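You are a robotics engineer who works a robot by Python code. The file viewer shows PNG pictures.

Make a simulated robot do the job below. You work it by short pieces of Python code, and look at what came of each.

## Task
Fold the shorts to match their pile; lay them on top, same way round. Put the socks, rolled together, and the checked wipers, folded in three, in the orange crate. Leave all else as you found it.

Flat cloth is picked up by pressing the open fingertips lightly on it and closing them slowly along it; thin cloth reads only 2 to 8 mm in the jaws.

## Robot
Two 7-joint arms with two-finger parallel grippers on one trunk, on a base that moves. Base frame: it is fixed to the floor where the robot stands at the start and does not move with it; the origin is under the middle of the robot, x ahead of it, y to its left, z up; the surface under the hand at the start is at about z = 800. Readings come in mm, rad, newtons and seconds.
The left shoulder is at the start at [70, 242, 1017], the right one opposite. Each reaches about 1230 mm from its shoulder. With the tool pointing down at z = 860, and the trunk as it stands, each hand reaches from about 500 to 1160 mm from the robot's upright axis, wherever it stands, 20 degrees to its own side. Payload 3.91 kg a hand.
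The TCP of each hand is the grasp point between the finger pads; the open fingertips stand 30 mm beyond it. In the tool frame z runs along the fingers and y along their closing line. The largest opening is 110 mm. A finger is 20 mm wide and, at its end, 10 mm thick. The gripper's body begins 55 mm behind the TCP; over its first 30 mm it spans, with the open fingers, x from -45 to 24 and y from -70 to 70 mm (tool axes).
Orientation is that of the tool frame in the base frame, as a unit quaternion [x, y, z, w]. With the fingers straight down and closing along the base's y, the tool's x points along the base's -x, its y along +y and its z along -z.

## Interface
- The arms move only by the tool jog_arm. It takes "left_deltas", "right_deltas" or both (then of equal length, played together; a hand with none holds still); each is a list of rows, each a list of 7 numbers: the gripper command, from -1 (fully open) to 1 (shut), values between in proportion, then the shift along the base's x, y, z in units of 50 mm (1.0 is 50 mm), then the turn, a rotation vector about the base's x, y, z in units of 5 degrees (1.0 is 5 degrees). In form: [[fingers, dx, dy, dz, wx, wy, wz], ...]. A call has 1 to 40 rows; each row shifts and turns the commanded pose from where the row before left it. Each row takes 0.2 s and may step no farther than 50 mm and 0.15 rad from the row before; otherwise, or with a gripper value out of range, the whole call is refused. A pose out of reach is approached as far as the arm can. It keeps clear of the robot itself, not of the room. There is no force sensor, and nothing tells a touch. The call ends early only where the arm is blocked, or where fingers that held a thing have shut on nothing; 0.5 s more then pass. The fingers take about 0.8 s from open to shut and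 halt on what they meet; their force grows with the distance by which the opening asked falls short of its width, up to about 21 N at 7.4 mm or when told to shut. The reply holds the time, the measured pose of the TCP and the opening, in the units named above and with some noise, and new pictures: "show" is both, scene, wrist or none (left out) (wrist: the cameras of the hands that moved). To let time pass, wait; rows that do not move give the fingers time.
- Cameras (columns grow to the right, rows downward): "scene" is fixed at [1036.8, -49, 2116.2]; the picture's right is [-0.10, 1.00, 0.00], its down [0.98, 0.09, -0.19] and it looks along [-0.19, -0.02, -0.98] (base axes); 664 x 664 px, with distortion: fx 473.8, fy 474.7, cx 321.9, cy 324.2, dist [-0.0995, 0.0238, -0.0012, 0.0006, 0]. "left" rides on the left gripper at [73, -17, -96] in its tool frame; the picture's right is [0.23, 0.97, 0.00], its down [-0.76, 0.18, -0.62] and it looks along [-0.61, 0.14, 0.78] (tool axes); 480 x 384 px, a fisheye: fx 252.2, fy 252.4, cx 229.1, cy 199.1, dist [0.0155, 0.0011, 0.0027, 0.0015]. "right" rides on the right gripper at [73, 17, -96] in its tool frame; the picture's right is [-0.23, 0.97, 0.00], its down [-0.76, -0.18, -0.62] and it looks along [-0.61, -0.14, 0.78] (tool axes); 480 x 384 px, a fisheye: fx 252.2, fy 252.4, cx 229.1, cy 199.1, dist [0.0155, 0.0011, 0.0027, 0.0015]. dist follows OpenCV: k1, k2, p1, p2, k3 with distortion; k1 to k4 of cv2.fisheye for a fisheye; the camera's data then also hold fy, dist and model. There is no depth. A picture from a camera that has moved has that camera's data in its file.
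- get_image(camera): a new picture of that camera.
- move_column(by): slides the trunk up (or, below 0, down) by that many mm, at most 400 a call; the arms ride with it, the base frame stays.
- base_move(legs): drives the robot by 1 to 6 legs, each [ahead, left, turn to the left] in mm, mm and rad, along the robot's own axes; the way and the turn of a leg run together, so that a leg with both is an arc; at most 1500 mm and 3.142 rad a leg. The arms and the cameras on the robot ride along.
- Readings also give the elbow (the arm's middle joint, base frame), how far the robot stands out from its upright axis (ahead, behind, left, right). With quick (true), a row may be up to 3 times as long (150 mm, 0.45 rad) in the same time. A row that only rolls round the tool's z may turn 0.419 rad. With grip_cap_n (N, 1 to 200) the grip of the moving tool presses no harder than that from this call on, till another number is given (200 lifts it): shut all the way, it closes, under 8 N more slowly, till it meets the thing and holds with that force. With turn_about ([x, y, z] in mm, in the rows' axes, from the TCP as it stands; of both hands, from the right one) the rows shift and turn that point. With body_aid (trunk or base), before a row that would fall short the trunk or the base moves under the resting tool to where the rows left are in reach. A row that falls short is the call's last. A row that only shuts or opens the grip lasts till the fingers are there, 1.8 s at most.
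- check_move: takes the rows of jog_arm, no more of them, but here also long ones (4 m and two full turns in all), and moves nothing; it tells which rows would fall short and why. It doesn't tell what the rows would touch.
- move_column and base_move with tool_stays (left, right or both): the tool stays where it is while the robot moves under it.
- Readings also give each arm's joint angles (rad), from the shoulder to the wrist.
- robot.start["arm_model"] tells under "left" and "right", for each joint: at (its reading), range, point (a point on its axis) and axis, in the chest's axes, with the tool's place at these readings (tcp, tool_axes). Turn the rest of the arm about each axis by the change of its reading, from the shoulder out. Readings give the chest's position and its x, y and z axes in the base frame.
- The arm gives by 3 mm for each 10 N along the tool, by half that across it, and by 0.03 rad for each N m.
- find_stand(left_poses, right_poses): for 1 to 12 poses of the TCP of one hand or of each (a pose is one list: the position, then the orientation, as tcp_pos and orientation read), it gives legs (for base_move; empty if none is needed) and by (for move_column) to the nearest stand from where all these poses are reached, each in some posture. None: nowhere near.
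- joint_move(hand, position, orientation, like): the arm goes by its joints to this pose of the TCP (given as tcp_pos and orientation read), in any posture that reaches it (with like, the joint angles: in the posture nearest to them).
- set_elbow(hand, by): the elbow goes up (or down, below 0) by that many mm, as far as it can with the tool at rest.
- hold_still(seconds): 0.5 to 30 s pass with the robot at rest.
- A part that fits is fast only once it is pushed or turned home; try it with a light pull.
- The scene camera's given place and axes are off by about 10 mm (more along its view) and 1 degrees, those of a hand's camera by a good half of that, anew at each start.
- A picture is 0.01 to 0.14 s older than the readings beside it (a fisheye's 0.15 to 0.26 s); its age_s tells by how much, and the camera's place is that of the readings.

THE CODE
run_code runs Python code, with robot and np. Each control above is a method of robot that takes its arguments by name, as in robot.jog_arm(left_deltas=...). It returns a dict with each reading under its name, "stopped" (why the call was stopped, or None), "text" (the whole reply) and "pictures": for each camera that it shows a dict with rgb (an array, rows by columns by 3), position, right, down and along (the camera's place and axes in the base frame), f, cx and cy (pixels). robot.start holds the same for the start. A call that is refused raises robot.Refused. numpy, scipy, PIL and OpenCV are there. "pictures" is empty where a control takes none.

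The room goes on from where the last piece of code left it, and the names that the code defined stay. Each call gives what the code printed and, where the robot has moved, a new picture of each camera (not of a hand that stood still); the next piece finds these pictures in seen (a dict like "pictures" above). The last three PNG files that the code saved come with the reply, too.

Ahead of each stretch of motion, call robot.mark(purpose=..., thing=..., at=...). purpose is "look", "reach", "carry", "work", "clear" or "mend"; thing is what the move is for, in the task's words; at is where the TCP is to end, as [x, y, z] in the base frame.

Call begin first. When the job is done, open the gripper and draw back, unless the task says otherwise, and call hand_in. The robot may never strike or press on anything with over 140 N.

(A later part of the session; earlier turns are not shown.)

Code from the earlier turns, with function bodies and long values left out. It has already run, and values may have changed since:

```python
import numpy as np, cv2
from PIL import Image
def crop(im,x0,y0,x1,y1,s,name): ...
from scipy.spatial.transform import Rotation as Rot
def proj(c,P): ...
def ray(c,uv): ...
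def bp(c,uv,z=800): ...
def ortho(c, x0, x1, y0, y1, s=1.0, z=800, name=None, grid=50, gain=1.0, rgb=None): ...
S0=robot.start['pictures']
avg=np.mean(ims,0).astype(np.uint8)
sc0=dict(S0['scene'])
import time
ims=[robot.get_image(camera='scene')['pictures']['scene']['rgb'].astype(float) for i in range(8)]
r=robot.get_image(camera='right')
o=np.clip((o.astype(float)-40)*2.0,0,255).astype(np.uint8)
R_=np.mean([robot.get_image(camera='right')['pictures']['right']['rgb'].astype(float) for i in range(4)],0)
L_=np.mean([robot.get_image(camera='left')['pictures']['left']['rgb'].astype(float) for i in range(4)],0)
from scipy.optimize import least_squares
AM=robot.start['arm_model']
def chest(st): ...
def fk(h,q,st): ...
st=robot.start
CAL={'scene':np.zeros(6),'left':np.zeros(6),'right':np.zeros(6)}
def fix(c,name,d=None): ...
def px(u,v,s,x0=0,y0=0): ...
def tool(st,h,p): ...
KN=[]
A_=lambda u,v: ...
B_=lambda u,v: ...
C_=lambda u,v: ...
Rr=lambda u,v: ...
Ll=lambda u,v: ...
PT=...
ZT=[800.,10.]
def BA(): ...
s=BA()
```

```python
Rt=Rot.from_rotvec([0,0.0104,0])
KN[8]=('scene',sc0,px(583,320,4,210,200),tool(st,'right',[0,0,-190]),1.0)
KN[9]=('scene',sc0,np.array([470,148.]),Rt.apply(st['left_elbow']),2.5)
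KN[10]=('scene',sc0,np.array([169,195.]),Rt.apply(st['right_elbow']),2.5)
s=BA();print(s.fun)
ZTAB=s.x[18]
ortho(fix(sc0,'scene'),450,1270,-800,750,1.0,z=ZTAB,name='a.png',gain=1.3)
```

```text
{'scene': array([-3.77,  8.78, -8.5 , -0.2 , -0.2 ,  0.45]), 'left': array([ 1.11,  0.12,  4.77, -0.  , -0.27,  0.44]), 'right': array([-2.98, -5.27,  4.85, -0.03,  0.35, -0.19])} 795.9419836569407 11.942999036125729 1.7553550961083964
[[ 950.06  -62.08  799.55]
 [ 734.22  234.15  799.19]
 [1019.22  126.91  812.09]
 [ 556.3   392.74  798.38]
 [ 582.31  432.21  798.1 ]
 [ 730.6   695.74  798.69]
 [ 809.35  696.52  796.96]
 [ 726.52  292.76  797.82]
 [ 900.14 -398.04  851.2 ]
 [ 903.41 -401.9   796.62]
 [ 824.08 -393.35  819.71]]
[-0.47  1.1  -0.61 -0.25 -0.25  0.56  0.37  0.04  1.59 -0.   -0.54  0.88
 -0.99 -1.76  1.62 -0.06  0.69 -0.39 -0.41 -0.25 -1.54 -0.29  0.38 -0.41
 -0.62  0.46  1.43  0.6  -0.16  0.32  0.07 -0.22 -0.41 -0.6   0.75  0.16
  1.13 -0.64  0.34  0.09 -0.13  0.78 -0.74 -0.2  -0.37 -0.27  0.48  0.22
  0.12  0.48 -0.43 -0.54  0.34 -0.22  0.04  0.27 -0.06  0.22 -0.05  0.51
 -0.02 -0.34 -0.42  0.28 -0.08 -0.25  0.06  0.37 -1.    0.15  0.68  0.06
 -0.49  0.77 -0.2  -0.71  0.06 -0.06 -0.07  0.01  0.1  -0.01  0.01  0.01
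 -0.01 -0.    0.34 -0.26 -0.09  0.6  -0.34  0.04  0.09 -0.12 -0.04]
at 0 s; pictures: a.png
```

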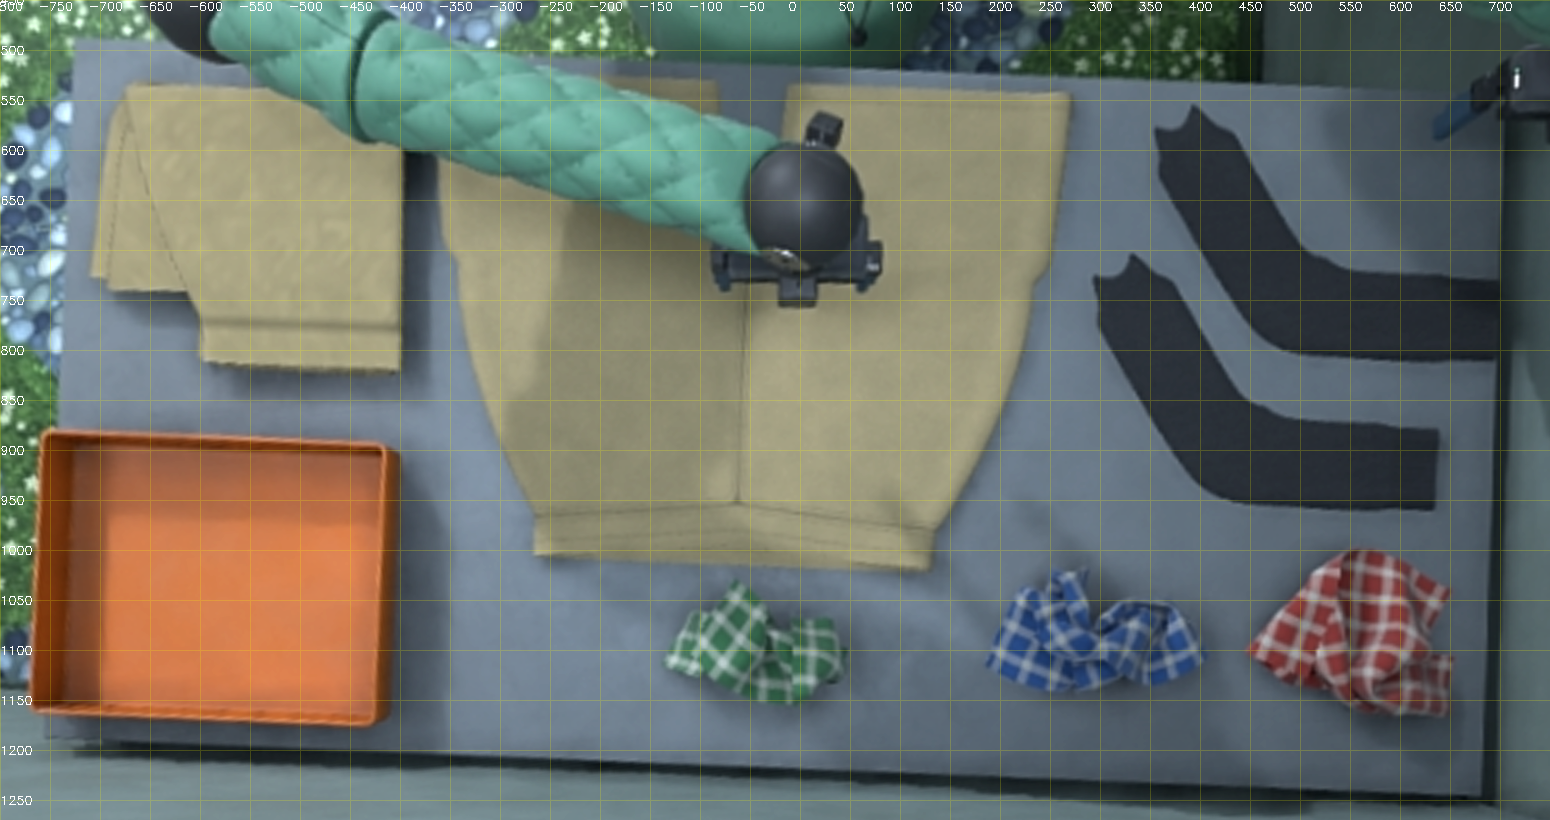

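```python
from scipy.spatial.transform import Slerp
from scipy.interpolate import PchipInterpolator
R0=Rot.from_quat([0,1,0,0])
def ori(yaw=0,tx=0,ty=0):
    # yaw about z, then lean: tx>0 fingers point to +y, ty>0 fingers point to -x
    return Rot.from_rotvec(np.radians([tx,ty,0]))*Rot.from_euler('z',yaw,degrees=True)*R0
def gcmd(gap): return float(np.clip(1-2*gap/110,-1,1))
ST=dict(robot.start)
CMD={}
def sync(hs=('left','right')):
    for h in hs:
        R=Rot.from_quat(ST[h+'_orientation']); g=CMD[h][2] if h in CMD else 110
        CMD[h]=(np.array(ST[h+'_tcp_pos'])+R.apply([0,0,30]),R,g)   # fingertip point, orientation, gap
sync()
def tcp(w): return np.array(w[0],float)-w[1].apply([0,0,30])
def rows(h,W,start=None):
    a=start or CMD[h];out=[]
    for w in W:
        out.append([gcmd(w[2])]+list((tcp(w)-tcp(a))/50)+list(np.degrees((w[1]*a[1].inv()).as_rotvec())/5));a=w
    return [[float(v) for v in r] for r in out]
def spline(K,n,ease=True,kt=None):
    # K key poses (tip,R,gap), first is the start; n samples after the start
    P=np.array([k[0] for k in K],float);Rs=Rot.concatenate([k[1] for k in K]);G=np.array([k[2] for k in K],float)
    if kt is None:
        d=np.maximum(np.linalg.norm(np.diff(P,axis=0),axis=1),[np.degrees((K[i+1][1]*K[i][1].inv()).magnitude())*5 for i in range(len(K)-1)])+1e-3
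        kt=np.r_[0,np.cumsum(d)]
    kt=np.array(kt,float)/kt[-1];s=np.arange(1,n+1)/n
    if ease:
        a=min(.5,2.5/n);v=1/(1-a)
        s=np.where(s<a,v*s*s/(2*a),np.where(s>1-a,1-v*(1-s)**2/(2*a),v*(s-a/2)))
    s=np.clip(s,0,1);p=PchipInterpolator(kt,P)(s);r=Slerp(kt,Rs)(s);g=np.interp(s,kt,G)
    return [(p[i],r[i],g[i]) for i in range(n)]
def okrows(r,v,w=8.2):
    r=np.array(r);return np.linalg.norm(r[:,1:4],axis=1).max()*50<=v and np.linalg.norm(r[:,4:],axis=1).max()*5<=w
def plan(left=None,right=None,v=42,nmin=2,start=None,kt=None):
    Ks={h:[(start or CMD)[h]]+list(K) for h,K in(('left',left),('right',right)) if K is not None}
    for n in range(nmin,200):
        W={h:spline(K,n,kt=kt) for h,K in Ks.items()}
        if all(okrows(rows(h,W[h],Ks[h][0]),v) for h in W): return W
def cat(*Ws): return {h:sum([W[h] for W in Ws],[]) for h in Ws[0]}
def last(W): 
    d=dict(CMD);d.update({h:W[h][-1] for h in W});return d
def check(W):
    n=len(next(iter(W.values())));idx=list(range(n))
    if n>40: idx=sorted(set(np.round(np.linspace(0,n-1,40)).astype(int)))
    return robot.check_move(**{h+'_deltas':rows(h,[W[h][i] for i in idx]) for h in W})['text']
def report():
    for h in('left','right'):
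        R=Rot.from_quat(ST[h+'_orientation']);t=np.array(ST[h+'_tcp_pos'])+R.apply([0,0,30])
        print(h,'tip',np.round(t,1),'err',np.round(t-CMD[h][0],1),'rot err %.1f'%np.degrees((R*CMD[h][1].inv()).magnitude()),'gap',ST[h+'_finger_gap'],'elbow',ST[h+'_elbow'],'q',np.round(ST[h+'_joint angles'],2))
def run(W,rep=True,**kw):
    n=len(next(iter(W.values())));k=int(np.ceil(n/40));m=int(np.ceil(n/k))
    for i in range(0,n,m):
        r=robot.jog_arm(**{h+'_deltas':rows(h,W[h][i:i+m]) for h in W},**kw)
        ST.update({a:b for a,b in r.items() if a!='pictures'})
        for h in W: CMD[h]=W[h][i:i+m][-1]
        if r['stopped']:
            print('STOPPED',r['stopped']);report();sync(list(W));return False
    if rep: report()
    return True
def mark(purpose,thing,w): robot.mark(purpose=purpose,thing=thing,at=[float(x) for x in np.round(tcp(w))])
def K(x,y,z,R=None,g=0): return (np.array([x,y,z],float),R if R is not None else ori(),g)
def arc(p0,p1,z0,z1,hf,R_0,R_1,n=8,g=0):
    p0=np.array(p0,float);p1=np.array(p1,float);r=np.linalg.norm(p1-p0)/2;sl=Slerp([0,1],Rot.concatenate([R_0,R_1]));out=[]
    for s in np.arange(1,n+1)/n:
        q=p0+(p1-p0)*(1-np.cos(np.pi*s))/2;out.append(K(q[0],q[1],z0+(z1-z0)*s+hf*r*np.sin(np.pi*s),sl(s),g))
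    return out
for name,(hw,hh) in (('L waist',('left','right')),('R waist',('right','left'))):
    A=plan(**{hw:[K(995,105,860,ori(),50),K(995,105,800,ori(),50)],hh:[K(570,243,860,ori(),50),K(570,243,800,ori(),50)]})
    B=plan(**{hw:arc((995,95),(980,-240),800,815,.9,ori(),ori(0,35)),hh:arc((570,230),(550,-335),800,815,.9,ori(),ori(0,35))},start=last(A))
    print(name,len(A['left']),len(B['left']));print(check(A));print(check(cat(A,B)))
```

```text
L waist 33 24
left hand would fall short: row 10, 11, 12, 13, 14, 15, 16, 17, 18, 19, 20, 21, 22, 23, 24, 25, 26, 27, 28 (row 10: the arm would meet the robot's body; short by 30.0 mm and 0.0 rad; another posture of the arm reaches the last pose; with body_aid the robot looks for a place from which the rows are in reach)
left hand would fall short: row 7, 8, 9, 10, 11, 12, 13, 14, 15, 16, 17, 18, 19, 20, 21, 22, 23, 24, 25, 26, 27, 28, 29, 30, 31, 32, 33, 34, 35, 36, 37, 38, 39, 40 (row 7: the arm would meet the robot's body; short by 31.0 mm and 0.0 rad; no clear posture reaches the last pose from here; it does with the base 200.0 mm ahead and 0.0 to the left and the trunk moved by 150.0; with body_aid the robot looks for a place from which the rows are in reach)
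R waist 21 24
left hand would fall short: row 7, 8, 9, 10, 11, 12, 13, 14, 15, 16, 17, 18, 19, 20, 21 (row 7: the arm would meet the robot's body; short by 11.0 mm and 0.0 rad; another posture of the arm reaches the last pose; with body_aid the robot looks for a place from which the rows are in reach)
left hand would fall short: row 6, 7, 8, 9, 10, 11, 12, 13, 14, 15, 16, 17, 18, 19, 20, 21, 22, 23, 24, 25, 26, 27, 28, 29, 30, 31, 32, 33, 34, 35, 36, 37, 38, 39, 40 (row 6: the arm would meet the robot's body; short by 11.0 mm and 0.0 rad; the last pose is in reach with the trunk moved by 50.0 mm; with body_aid the robot looks for a place from which the rows are in reach)
at 0 s; pictures: scene
```

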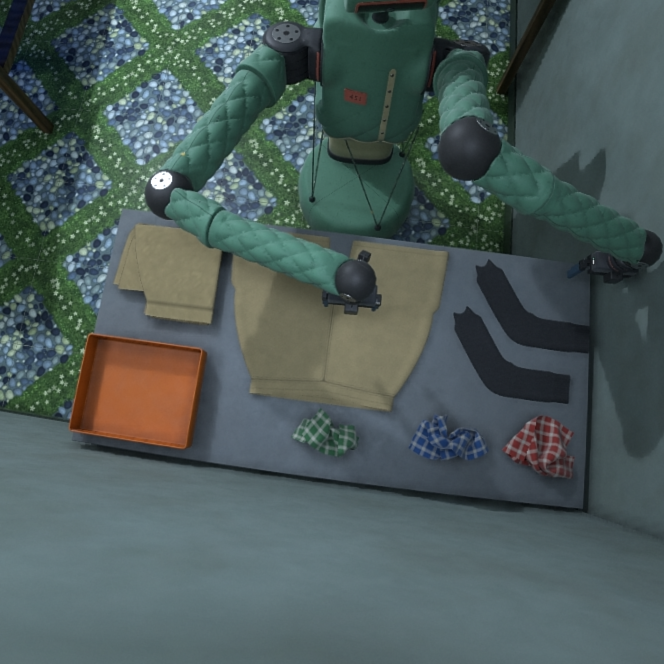

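```python
def mk(h):
    m=AM[h];a=np.array(m['axis']);return np.array(m['point']),a/np.linalg.norm(a,axis=1)[:,None],np.array(m['at']),np.array(m['tcp']),Rot.from_matrix(np.array(m['tool_axes']).T).as_matrix(),np.array(m['range'])
MD={h:mk(h) for h in('left','right')}
def rod(a,t):
    Kx=np.array([[0,-a[2],a[1]],[a[2],0,-a[0]],[-a[1],a[0],0]]);return np.eye(3)+np.sin(t)*Kx+(1-np.cos(t))*Kx@Kx
C0=Rt.as_matrix()@Rot.from_matrix(np.array(robot.start['chest axes']).T).as_matrix();c0=Rt.apply(robot.start['chest position'])
def FK(h,q,B=(0,0,0,0)):
    P,A,at,T,TR,rg=MD[h];Rb=rod([0,0,1],B[2]);R=Rb@C0;t=Rb@c0+[B[0],B[1],B[3]];pts=np.zeros((7,3));ax=np.zeros((7,3))
    for i in range(7):
        pts[i]=R@P[i]+t;ax[i]=R@A[i];Ri=rod(A[i],q[i]-at[i]);t=R@(P[i]-Ri@P[i])+t;R=R@Ri
    return R@T+t,R@TR,pts,ax
def IK(h,w,q0,B=(0,0,0,0),qn=None,it=40,kn=0.0):
    q=np.array(q0,float);p=tcp(w);Rm=w[1].as_matrix();rg=MD[h][5]
    for i in range(it):
        t,R,pts,ax=FK(h,q,B);e=np.r_[(p-t)/300,cv2.Rodrigues(Rm@R.T)[0].ravel()]
        if np.abs(e).max()<1e-3 and (kn==0 or i>it//2): break
        J=np.vstack([np.cross(ax,t-pts).T/300,ax.T]);Ji=J.T@np.linalg.inv(J@J.T+1e-3*np.eye(6));dq=Ji@e
        if kn and i<it//2: dq+=(np.eye(7)-Ji@J)@(qn-q)*kn
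        q=np.clip(q+dq*min(1,.3/max(1e-9,np.abs(dq).max())),rg[:,0],rg[:,1])
    return q,np.abs(e).max()*300
def segpts(h,q,B):
    t,R,p,ax=FK(h,q,B);L=[]
    for a,b,r in((p[1],p[3],62),(p[3],p[5],52),(p[5],t-R[:,2]*70,48),(t-R[:,2]*70-R[:,1]*45,t-R[:,2]*70+R[:,1]*45,40),(t-R[:,2]*100,t-R[:,2]*100+R[:,0]*75,25),(t-R[:,2]*50,t+R[:,2]*20,20)):
        n=max(2,int(np.linalg.norm(b-a)/45));L+=[np.r_[a+(b-a)*s,r] for s in np.linspace(0,1,n)]
    return np.array(L)
def clear(ql,qr,B):
    a=segpts('left',ql,B);b=segpts('right',qr,B)
    return (np.linalg.norm(a[:,None,:3]-b[None,:,:3],axis=2)-a[:,3:]-b[None,:,3]).min(), (a[:,1]+a[:,3]).max()
QN={'right':np.array([1.72,.49,-1.48,1.72,-1.42,1.70,-1.90]),'left':np.array([1.72,.49,1.48,1.72,1.42-np.pi,-1.70,1.90-np.pi])}
def sim(W,q,B,step=1):
    out=[];q=dict(q);n=len(next(iter(W.values())))
    for i in range(0,n,step):
        e=0
        for h in W: q[h],eh=IK(h,W[h][i],q[h],B);e=max(e,eh)
        mg=min(np.minimum(q[h]-MD[h][5][:,0],MD[h][5][:,1]-q[h]).min() for h in W)
        out.append((e,*clear(q['left'],q['right'],B),mg))
    return np.array(out),q
print(FK('left',ST['left_joint angles'])[0],FK('right',ST['right_joint angles'])[0])
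s0={'left':K(995,105,800,ori(),0),'right':K(570,243,800,ori(),0)}
Bf=plan(left=arc((995,95),(980,-240),800,815,.9,ori(),ori(0,35)),right=arc((570,230),(550,-335),800,815,.9,ori(),ori(0,35)),start=s0)
for B in [(0,0,0,0),(0,0,0,150),(100,0,0,150),(0,0,-.45,0),(0,0,-.45,150),(100,150,-.45,100),(100,150,-.45,200),(100,250,-.6,100),(50,150,0,100),(50,250,0,100),(100,250,-.3,150)]:
    q={h:IK(h,s0[h],QN[h],B,QN[h],60,.2)[0] for h in s0}
    o,qe=sim(Bf,q,B,2);print(B,'err %.0f clear %.0f ymax %.0f margin %.2f'%(o[:,0].max(),o[:,1].min(),o[:,2].max(),o[:,3].min()),o[:,1].round(),q['left'],q['right'])
```

```text
[617.35 637.4  942.85] [763.83 -11.42 968.92]
(0, 0, 0, 0) err 345 clear -65 ymax 304 margin 0.00 [ 55.  28.  -9. -53. -65.   9.  57. 127. 202. 269. 300. 321.] [ 1.66 -0.4   1.71  1.37 -1.64 -1.51 -0.54] [ 1.59  0.09 -1.57  1.84 -1.56  1.56 -1.39]
(0, 0, 0, 150) err 362 clear -3 ymax 304 margin 0.00 [ 92.  73.  47.  19.  -3.  36. 112. 182. 248. 296. 317. 332.] [ 1.81 -0.4   2.43  1.08 -2.17 -1.05 -0.31] [ 1.41  0.09 -1.68  1.8  -1.77  1.49 -1.41]
(100, 0, 0, 150) err 622 clear 55 ymax 402 margin 0.00 [163. 132.  88.  55.  58. 104. 177. 264. 330. 330. 330. 330.] [ 2.01 -0.4   2.57  1.47 -2.18 -0.85 -0.45] [ 1.38  0.06 -1.7   1.97 -1.81  1.53 -1.21]
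(0, 0, -0.45, 0) err 37 clear -91 ymax 245 margin 0.00 [-91. -74. -53. -10.  57.  86.  70.  46.  21.  27.  45.  55.] [ 1.59 -0.35  1.58  1.47 -1.58 -1.57 -0.68] [ 1.61 -0.38 -1.58  1.59 -1.54  1.55 -1.62]
(0, 0, -0.45, 150) err 86 clear -94 ymax 245 margin 0.00 [-59. -81. -94. -77. -41.   7.  31.  -3. -22.  19.  39.  59.] [ 1.48 -0.33  1.7   1.43 -1.5  -1.4  -0.67] [ 1.42 -0.38 -1.74  1.55 -1.72  1.46 -1.63]
(100, 150, -0.45, 100) err 147 clear -5 ymax 395 margin 0.00 [109.  83.  49.  14.  -5.  13.  61. 130. 193. 244. 280. 296.] [ 1.99 -0.4   2.36  1.66 -1.95 -0.97 -0.49] [ 1.46 -0.09 -1.69  2.02 -1.73  1.53 -1.47]
(100, 150, -0.45, 200) err 141 clear 34 ymax 395 margin 0.00 [147. 122.  87.  51.  34.  52.  93. 151. 218. 264. 287. 297.] [ 1.84 -0.4   2.36  1.6  -1.85 -0.9  -0.52] [ 1.32 -0.08 -1.79  1.96 -1.89  1.49 -1.51]
(100, 250, -0.6, 100) err 40 clear 3 ymax 467 margin 0.00 [ 92.  65.  35.  10.   3.   7.  59. 117. 158. 193. 213. 226.] [ 1.87 -0.4   2.18  1.66 -1.82 -1.1  -0.44] [ 1.46 -0.03 -1.69  2.06 -1.73  1.53 -1.63]
(50, 150, 0, 100) err 649 clear 77 ymax 464 margin 0.00 [137. 105.  77.  78. 117. 185. 262. 330. 330. 330. 330. 330.] [ 2.03 -0.4   2.57  1.29 -2.28 -0.97 -0.17] [ 1.45  0.37 -1.65  2.15 -1.74  1.54 -1.35]
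(50, 250, 0, 100) err 658 clear 132 ymax 555 margin 0.00 [164. 142. 132. 152. 203. 274. 330. 330. 330. 330. 330. 331.] [ 2.05 -0.4   2.57  1.28 -2.28 -0.97 -0.05] [ 1.44  0.58 -1.65  2.27 -1.76  1.53 -1.44]
(100, 250, -0.3, 150) err 283 clear 68 ymax 520 margin 0.00 [149. 112.  78.  68.  92. 141. 211. 262. 314. 330. 331. 331.] [ 2.   -0.4   2.57  1.45 -2.18 -0.86 -0.17] [ 1.38  0.26 -1.72  2.18 -1.84  1.52 -1.49]
at 0 s; pictures: none, as the robot has not moved
```

```python
QN['left']=np.array([1.72,.49,-1.48,1.72,1.72,-1.70,1.0])
def simn(W,B,step=2,qn=QN):
    q={h:IK(h,W[h][0],qn[h],B,qn[h],60,.2)[0] for h in W}
    return q,*sim(W,q,B,step)
for B in [(0,0,0,0),(0,0,0,150),(100,0,0,150),(0,0,-.3,0),(0,0,-.45,0),(0,0,-.45,150),(100,0,-.3,0),(100,0,-.45,0),(100,150,-.45,0),(100,150,-.45,150),(100,250,-.6,0),(50,150,0,0),(50,150,-.3,0),(100,250,-.3,0)]:
    q,o,qe=simn(Bf,B);print(B,'err %.0f clear %.0f ymax %.0f margin %.2f'%(o[:,0].max(),o[:,1].min(),o[:,2].max(),o[:,3].min()),o[:,1].round(),q['left'],q['right'],qe['left'])
```

```text
(0, 0, 0, 0) err 182 clear 31 ymax 469 margin 0.00 [ 38.  35.  31.  54.  85. 108. 125. 130. 118. 164. 231. 260.] [ 1.6   0.38 -1.58  1.1   1.58 -1.58  0.73] [ 1.6   0.1  -1.57  1.85 -1.55  1.56 -1.39] [ 1.63 -0.33 -1.84  0.33  1.4  -1.92  0.7 ]
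(0, 0, 0, 150) err 187 clear 49 ymax 458 margin 0.02 [ 49.  51.  68.  71.  97. 118. 136. 144. 126. 171. 252. 284.] [ 1.46  0.36 -1.64  1.06  1.52 -1.43  0.71] [ 1.42  0.09 -1.68  1.81 -1.76  1.49 -1.41] [ 1.47 -0.31 -1.88  0.33  1.35 -1.8   0.76]
(100, 0, 0, 150) err 10 clear 78 ymax 535 margin 0.00 [ 81.  78.  95. 102. 136. 182. 226. 234. 245. 258. 259. 257.] [ 1.46  0.51 -1.64  1.42  1.48 -1.43  0.92] [ 1.39  0.06 -1.69  1.98 -1.8   1.53 -1.21] [ 1.49 -0.37 -1.89  0.59  1.41 -1.84  0.95]
(0, 0, -0.3, 0) err 0 clear 40 ymax 511 margin 0.04 [ 45.  40.  42.  74. 121. 167. 197. 213. 225. 234. 238. 240.] [ 1.6   0.83 -1.58  1.37  1.58 -1.58  0.84] [ 1.61 -0.22 -1.57  1.68 -1.54  1.55 -1.54] [ 1.64 -0.   -1.81  0.65  1.42 -1.96  0.87]
(0, 0, -0.45, 0) err 0 clear 33 ymax 522 margin 0.00 [ 39.  33.  37.  71. 121. 170. 218. 236. 250. 259. 266. 271.] [ 1.6   1.05 -1.58  1.47  1.57 -1.58  0.87] [ 1.62 -0.38 -1.57  1.6  -1.53  1.55 -1.62] [ 1.65  0.27 -1.77  0.89  1.42 -1.99  1.  ]
(0, 0, -0.45, 150) err 0 clear 58 ymax 512 margin 0.02 [ 66.  58.  75.  79. 111. 157. 207. 241. 255. 265. 271. 274.] [ 1.45  1.03 -1.64  1.43  1.52 -1.38  0.86] [ 1.43 -0.38 -1.73  1.56 -1.72  1.46 -1.63] [ 1.5   0.23 -1.82  0.81  1.39 -1.85  1.02]
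(100, 0, -0.3, 0) err 0 clear 33 ymax 569 margin 0.00 [ 37.  33.  39.  80. 134. 189. 241. 276. 287. 288. 290. 291.] [ 1.59  0.95 -1.57  1.67  1.58 -1.58  1.02] [ 1.62 -0.23 -1.57  1.87 -1.54  1.55 -1.34] [ 1.68  0.14 -1.78  1.09  1.53 -2.01  1.19]
(100, 0, -0.45, 0) err 0 clear 15 ymax 575 margin 0.00 [ 20.  15.  23.  64. 121. 178. 233. 283. 287. 288. 290. 291.] [ 1.6   1.17 -1.58  1.76  1.58 -1.59  1.04] [ 1.63 -0.37 -1.57  1.8  -1.53  1.54 -1.42] [ 1.7   0.36 -1.81  1.24  1.57 -2.01  1.27]
(100, 150, -0.45, 0) err 0 clear 80 ymax 614 margin 0.00 [ 90.  80.  96. 139. 197. 252. 280. 287. 287. 288. 290. 291.] [ 1.59  0.93 -1.57  1.67  1.58 -1.58  1.19] [ 1.61 -0.09 -1.56  2.04 -1.55  1.56 -1.47] [ 1.66  0.03 -1.83  0.78  1.57 -2.01  1.14]
(100, 150, -0.45, 150) err 0 clear 114 ymax 605 margin 0.11 [116. 114. 128. 143. 186. 240. 283. 287. 287. 288. 290. 291.] [ 1.44  0.91 -1.64  1.64  1.47 -1.4   1.18] [ 1.4  -0.08 -1.73  2.   -1.8   1.51 -1.49] [ 1.49 -0.01 -1.82  0.69  1.46 -1.89  1.13]
(100, 250, -0.6, 0) err 0 clear 114 ymax 633 margin 0.00 [122. 114. 134. 179. 236. 282. 288. 287. 287. 288. 286. 283.] [ 1.6   0.98 -1.57  1.67  1.58 -1.58  1.29] [ 1.6  -0.03 -1.56  2.08 -1.55  1.56 -1.63] [ 1.65 -0.01 -1.89  0.52  1.6  -2.01  1.05]
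(50, 150, 0, 0) err 259 clear 96 ymax 542 margin 0.00 [108.  96.  98. 120. 138. 145. 137. 215. 285. 309. 309. 309.] [ 1.6   0.23 -1.58  1.16  1.59 -1.57  0.93] [ 1.59  0.37 -1.56  2.17 -1.55  1.57 -1.34] [ 1.6  -0.4  -1.84  0.03  1.39 -1.95  0.68]
(50, 150, -0.3, 0) err 16 clear 98 ymax 580 margin 0.03 [109.  98. 108. 143. 189. 217. 227. 232. 230. 212. 230. 239.] [ 1.6   0.67 -1.58  1.42  1.58 -1.58  1.05] [ 1.6   0.06 -1.56  2.01 -1.55  1.56 -1.49] [ 1.64 -0.26 -1.85  0.41  1.49 -1.97  0.88]
(100, 250, -0.3, 0) err 133 clear 145 ymax 618 margin 0.00 [151. 145. 160. 196. 237. 243. 246. 240. 208. 271. 314. 331.] [ 1.6   0.55 -1.58  1.46  1.58 -1.58  1.21] [ 1.59  0.26 -1.55  2.23 -1.55  1.57 -1.47] [ 1.64 -0.29 -1.83  0.33  1.5  -2.01  0.95]
at 0 s; pictures: none, as the robot has not moved
```

```python
Bf=plan(left=arc((995,95),(980,-240),800,815,.9,ori(),ori(0,25)),right=arc((570,230),(550,-335),800,815,.9,ori(),ori(0,30)),start=s0)
for B in [(100,0,-.25,150),(110,30,-.3,150),(120,50,-.35,150),(120,0,-.25,150)]:
    q,o,qe=simn(Bf,B);print(B,'err %.0f clear %.0f ymax %.0f margin %.2f'%(o[:,0].max(),o[:,1].min(),o[:,2].max(),o[:,3].min()),o[:,1].round(),q['left'],q['right'],qe['left'],qe['right'])
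B=(110,30,-.3,150)
ql=np.array(ST['left_joint angles'])
t,R,_,_=FK('left',ql,B);w0=(t+R[:,2]*30,Rot.from_matrix(R),110);print(w0[0])
for via in [None,K(1080,330,1020,ori(-10)),K(1120,250,1000,ori(-10)),K(1140,200,980,ori(-10))]:
    q=ql.copy()
    if via is not None:
        for w in spline([w0,via],12): q,e=IK('left',w,q,B)
        print('via',q,e)
    for tgt in [K(995,105,900),K(1040,130,960)]:
        q1,e=IK('left',tgt,QN['left'],B,QN['left'],60,.2);print(' to',q1)
        T=np.array([np.r_[FK('left',q+(q1-q)*s,B)[0],FK('left',q+(q1-q)*s,B)[2][3]] for s in np.linspace(0,1,21)])
        d=T[-1,:3]-T[0,:3];d/=np.linalg.norm(d);dev=np.linalg.norm(np.cross(T[:,:3]-T[0,:3],d),axis=1)
        print('  dev %.0f tcp zmin %.0f xmax %.0f elbow zmin %.0f ymax %.0f'%(dev.max(),T[:,2].min(),T[:,0].max(),T[:,5].min(),T[:,4].max()))
```

```text
(100, 0, -0.25, 150) err 0 clear 64 ymax 558 margin 0.10 [ 73.  64.  84.  91. 128. 179. 236. 281. 288. 290. 292. 294.] [ 1.45  0.86 -1.64  1.6   1.48 -1.4   1.  ] [ 1.4  -0.18 -1.72  1.85 -1.78  1.51 -1.34] [ 1.52  0.12 -1.77  1.07  1.46 -1.76  1.2 ] [ 0.96  1.21 -1.23  2.3  -1.51  1.17 -2.42]
(110, 30, -0.3, 150) err 0 clear 71 ymax 575 margin 0.12 [ 79.  71.  90.  98. 136. 190. 248. 287. 288. 290. 292. 294.] [ 1.45  0.9  -1.64  1.65  1.47 -1.4   1.06] [ 1.39 -0.18 -1.72  1.9  -1.79  1.51 -1.34] [ 1.51  0.14 -1.76  1.08  1.47 -1.77  1.24] [ 0.96  1.2  -1.21  2.27 -1.48  1.2  -2.49]
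(120, 50, -0.35, 150) err 0 clear 72 ymax 588 margin 0.12 [ 81.  72.  92. 101. 141. 196. 256. 287. 288. 290. 292. 294.] [ 1.44  0.95 -1.65  1.7   1.46 -1.4   1.11] [ 1.39 -0.19 -1.73  1.93 -1.79  1.52 -1.35] [ 1.51  0.18 -1.76  1.11  1.48 -1.78  1.28] [ 0.96  1.17 -1.2   2.24 -1.46  1.24 -2.53]
(120, 0, -0.25, 150) err 0 clear 62 ymax 568 margin 0.06 [ 70.  62.  78.  88. 124. 178. 236. 287. 288. 290. 292. 294.] [ 1.45  0.88 -1.65  1.66  1.47 -1.4   1.03] [ 1.39 -0.19 -1.72  1.89 -1.79  1.52 -1.3 ] [ 1.52  0.14 -1.77  1.13  1.46 -1.77  1.25] [ 0.93  1.24 -1.21  2.34 -1.52  1.16 -2.41]
[ 888.12  456.53 1062.85]
 to [ 1.54  0.92 -1.6   1.68  1.54 -1.51  1.06]
  dev 792 tcp zmin 930 xmax 1055 elbow zmin 1150 ymax 522
 to [ 1.6   0.91 -1.57  1.57  1.58 -1.59  0.96]
  dev 813 tcp zmin 990 xmax 1082 elbow zmin 1172 ymax 517
via [ 2.   -0.2   2.05  1.44 -2.05 -1.27 -0.94] 0.02621318473620704
 to [ 1.54  0.92 -1.6   1.68  1.54 -1.51  1.06]
  dev 739 tcp zmin 930 xmax 1085 elbow zmin 1150 ymax 522
 to [ 1.6   0.91 -1.57  1.57  1.58 -1.59  0.96]
  dev 770 tcp zmin 990 xmax 1099 elbow zmin 1172 ymax 517
via [ 1.95 -0.25  2.08  1.34 -2.04 -1.29 -0.8 ] 0.05009694523937469
 to [ 1.54  0.92 -1.6   1.68  1.54 -1.51  1.06]
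  dev 731 tcp zmin 930 xmax 1133 elbow zmin 1150 ymax 522
 to [ 1.6   0.91 -1.57  1.57  1.58 -1.59  0.96]
  dev 777 tcp zmin 990 xmax 1138 elbow zmin 1172 ymax 517
via [ 1.92 -0.27  2.09  1.27 -2.02 -1.29 -0.72] 0.07291582000516428
 to [ 1.54  0.92 -1.6   1.68  1.54 -1.51  1.06]
  dev 768 tcp zmin 930 xmax 1162 elbow zmin 1150 ymax 522
 to [ 1.6   0.91 -1.57  1.57  1.58 -1.59  0.96]
  dev 816 tcp zmin 990 xmax 1167 elbow zmin 1172 ymax 517
at 0 s; pictures: none, as the robot has not moved
```

```python
from scipy.optimize import minimize
def jpath(qa,qb,B,n=9):
    T=[]
    for s in np.linspace(0,1,n):
        t,R,p,ax=FK('left',qa+(qb-qa)*s,B);T.append(np.r_[t,p[3],p[5],R[:,2]])
    T=np.array(T);d=T[-1,:3]-T[0,:3];L=np.linalg.norm(d);d/=L;u=np.clip((T[:,:3]-T[0,:3])@d,0,L)
    return T,np.linalg.norm(T[:,:3]-T[0,:3]-u[:,None]*d,axis=1).max(),min(T[0,2],T[-1,2])-T[:,2].min()
rg=MD['left'][5]
for B in [(110,30,-.3,150),(110,30,-.3,200)]:
  q1,e=IK('left',K(995,105,920),QN['left'],B,QN['left'],60,.2)
  def cost(x,pr=False):
    qs=[ql]+list(x.reshape(-1,7))+[q1];c=0
    for a,b in zip(qs[:-1],qs[1:]):
        T,dev,sink=jpath(a,b,B);L=np.linalg.norm(np.diff(T[:,:3],axis=0),axis=1).sum()
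        c+=L+60*np.abs(b-a).max()+20*np.linalg.norm(b-a)+5*max(0,dev-150)+5*max(0,sink-25)+5*max(0,930-T[:,5].min())+5*max(0,T[:,0].max()-1130)+5*max(0,930-T[:,2].min())+5*max(0,T[:,1].max()-600)
        if pr: print('  len %.0f dev %.0f sink %.0f elbow zmin %.0f'%(L,dev,sink,T[:,5].min()),T[-1].round(2),b)
    return c
  for k in (1,2):
    x0=np.concatenate([ql+(q1-ql)*(i+1)/(k+1)+[-.7,0,0,-.3,0,-.4,0] for i in range(k)])
    s=minimize(cost,x0,method='SLSQP',bounds=[(a+.08,b-.08) for a,b in rg]*k,options=dict(maxiter=150,eps=1e-3))
    print(B,k,s.fun);cost(s.x,True);globals()['sol%d_%d'%(k,B[3])]=(s.x,q1)
```

```text
(110, 30, -0.3, 150) 1 2205.066424373173
  len 710 dev 153 sink 0 elbow zmin 1406 [1130.    243.98 1607.69  723.53   96.84 1406.35 1030.    256.09 1768.71
    0.53   -0.06   -0.85] [ 2.   -0.05  0.84  0.84 -1.03 -1.93 -0.6 ]
  len 1116 dev 152 sink 0 elbow zmin 1157 [ 995.    105.    950.    719.74  522.78 1157.08  995.02  105.02 1139.94
   -0.      0.     -1.  ] [ 1.56  0.92 -1.59  1.68  1.55 -1.54  1.06]
(110, 30, -0.3, 150) 2 1378.1155066807958
  len 345 dev 127 sink 0 elbow zmin 975 [1068.31  461.8  1122.21  754.96  131.5   975.3  1007.77  419.67 1297.24
    0.32    0.22   -0.92] [ 1.17  0.04  0.77  1.59 -0.89 -1.93 -0.65]
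  len 415 dev 144 sink 0 elbow zmin 930 [1076.54  295.26 1050.83  663.7   519.08  940.54  977.92  226.4  1197.83
    0.52    0.36   -0.77] [ 0.85  0.83 -0.44  1.76  0.4  -1.93  0.38]
  len 268 dev 55 sink 0 elbow zmin 941 [ 995.    105.    950.    719.74  522.78 1157.08  995.02  105.02 1139.94
   -0.      0.     -1.  ] [ 1.56  0.92 -1.59  1.68  1.55 -1.54  1.06]
(110, 30, -0.3, 200) 1 2259.79302584669
  len 719 dev 153 sink 0 elbow zmin 1461 [1129.98  213.8  1661.03  715.84   80.56 1460.95 1026.79  243.92 1817.63
    0.54   -0.16   -0.82] [ 2.01 -0.08  0.9   0.86 -0.99 -1.92 -0.58]
  len 1173 dev 152 sink 0 elbow zmin 1188 [ 995.    105.    950.    720.31  520.68 1188.46  995.02  105.02 1139.94
   -0.      0.     -1.  ] [ 1.51  0.92 -1.61  1.67  1.52 -1.48  1.06]
(110, 30, -0.3, 200) 2 1373.0558397945363
  len 353 dev 105 sink 0 elbow zmin 1009 [1104.46  350.6  1102.38  728.31   63.24 1008.78 1009.48  391.15 1261.79
    0.5    -0.21   -0.84] [ 1.15 -0.11  0.92  1.63 -0.5  -1.92 -0.67]
  len 378 dev 115 sink 0 elbow zmin 930 [1041.49  311.69 1003.71  622.79  540.47  951.76  987.37  288.22 1184.25
    0.28    0.12   -0.95] [ 0.69  0.84 -0.31  1.73  0.74 -1.93  0.27]
  len 259 dev 46 sink 0 elbow zmin 952 [ 995.    105.    950.    720.31  520.68 1188.46  995.02  105.02 1139.94
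   -0.      0.     -1.  ] [ 1.51  0.92 -1.61  1.67  1.52 -1.48  1.06]
at 0 s; pictures: none, as the robot has not moved
```

```python
def upd(r):
    ST.update({a:b for a,b in r.items() if a!='pictures'});sync()
    print(r['stopped'],ST['robot x, y, heading'],ST['chest position'],ST['trunk travel left (down, up)'],ST['clock']);report()
robot.mark(purpose='reach',thing='shorts',at=[995,105,950])
t0=time.time()
upd(robot.move_column(by=170))
upd(robot.base_move(legs=[[105,40,-.3]]));print(time.time()-t0)
def Bnow():
    x,y,a=ST['robot x, y, heading'];return (x+1.3,y+4.4,a+.001,ST['chest position'][2]-1015.8)
for h in CMD: print(FK(h,ST[h+'_joint angles'],Bnow())[0],ST[h+'_tcp_pos'])
def snap(cam='scene',n=4):
    ps=[robot.get_image(camera=cam)['pictures'][cam] for i in range(n)]
    c=fix(ps[-1],cam);c['raw']=ps[-1];c['rgb']=np.mean([p['rgb'].astype(float) for p in ps],0).round().astype(np.uint8);return c
sc1=snap();ortho(sc1,450,1270,-800,750,1.0,z=ZTAB,name='a.png',gain=1.3)
```

```text
None [-1.3, -4.4, -0.001] [12.8, 0.5, 1184.9] [-632.0, 308.0] 2.6
left tip [ 617.8  637.3 1079.4] err [0. 0. 0.] rot err 0.0 gap 110.1 elbow [515.0, 179.0, 1488.0] q [ 2.2  -0.18  1.99  1.88 -2.11 -1.16 -1.45]
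right tip [ 764.3  -11.6 1107.8] err [0. 0. 0.] rot err 0.0 gap 110.1 elbow [557.0, -468.0, 1263.0] q [ 1.72  0.5  -1.48  1.72 -1.42  1.7  -1.9 ]
None [109.6, 23.3, -0.3] [120.2, 21.8, 1185.0] [-631.0, 309.0] 4.6
left tip [ 885.9  450.2 1081.9] err [0. 0. 0.] rot err 0.0 gap 110.1 elbow [653.0, 42.0, 1490.0] q [ 2.2  -0.18  1.99  1.88 -2.11 -1.16 -1.45]
right tip [ 833.2 -212.  1110. ] err [0. 0. 0.] rot err 0.0 gap 110.1 elbow [502.0, -586.9, 1264.0] q [ 1.72  0.5  -1.48  1.73 -1.42  1.7  -1.9 ]
3.3763535022735596
[ 885.4   455.34 1112.16] [886.0, 450.3, 1111.9]
[ 834.61 -207.3  1139.76] [833.2, -211.9, 1140.0]
at 5 s; pictures: scene, right, left, a.png
```

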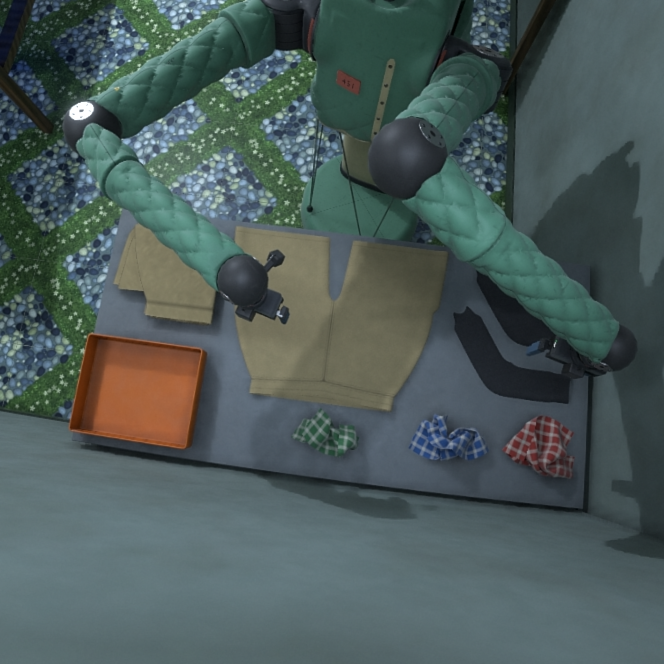

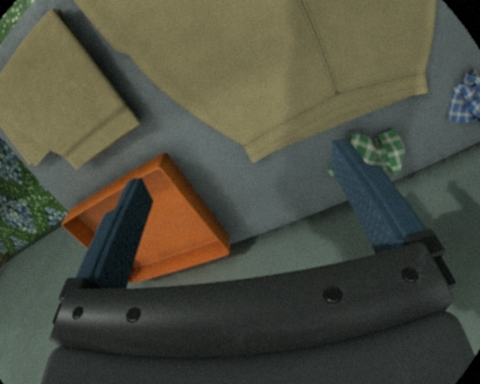

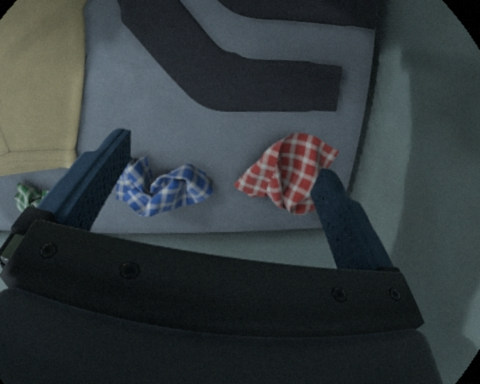

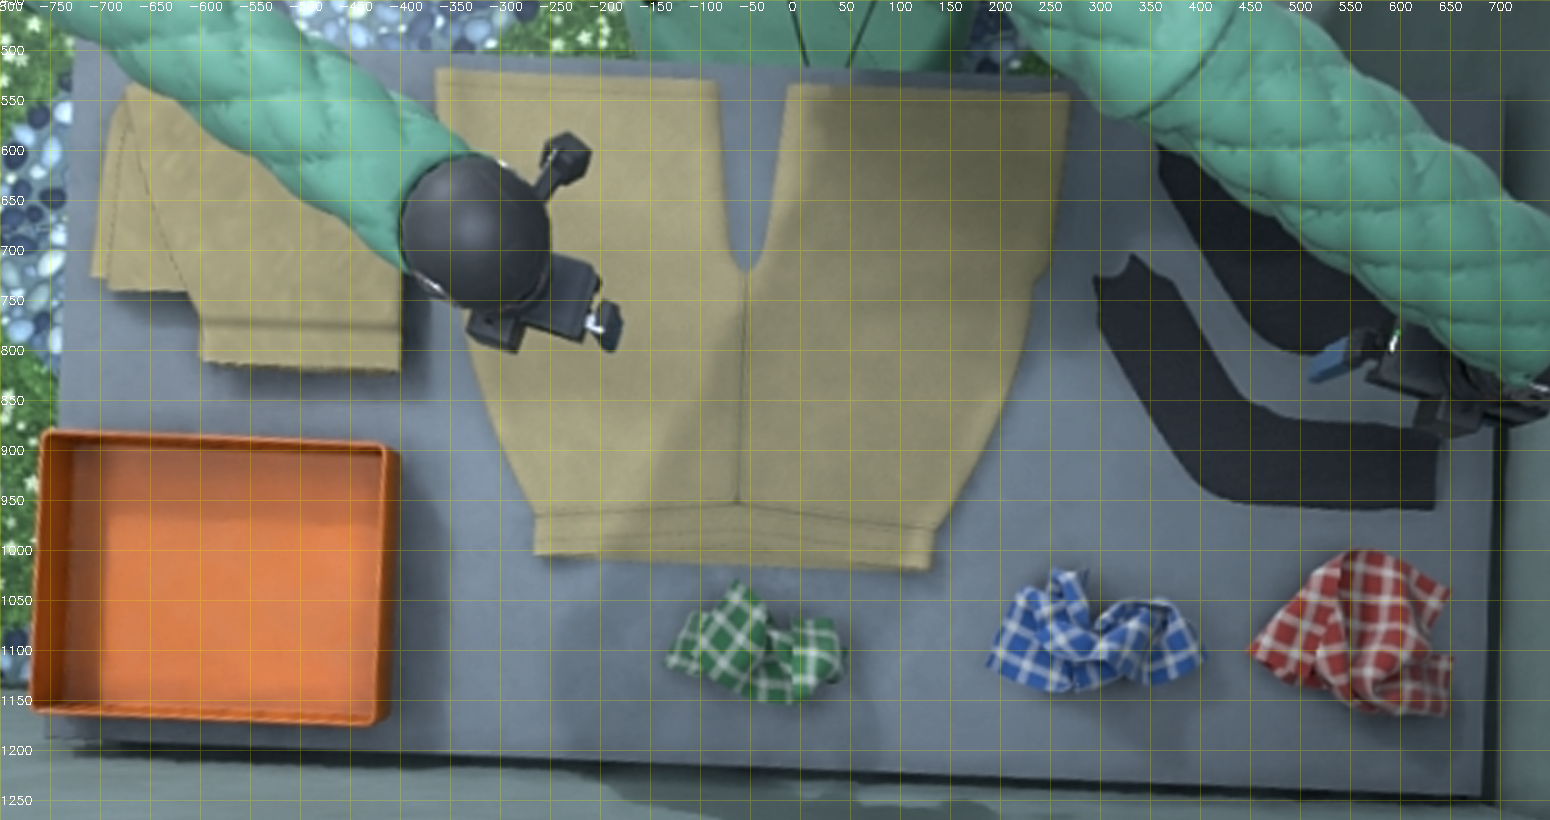

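```python
r1=snap('right',6);l1=snap('left',6)
g=lambda im,k:np.clip(im*float(k),0,255).astype(np.uint8)
crop(g(r1['rgb'],1.7),0,0,480,300,3,'a.png');crop(g(l1['rgb'],1.8),0,0,480,260,3,'b.png');crop(g(r1['rgb'],2),0,0,170,190,6,'c.png')
```

```text
at 5 s; pictures: a.png, b.png, c.png
```

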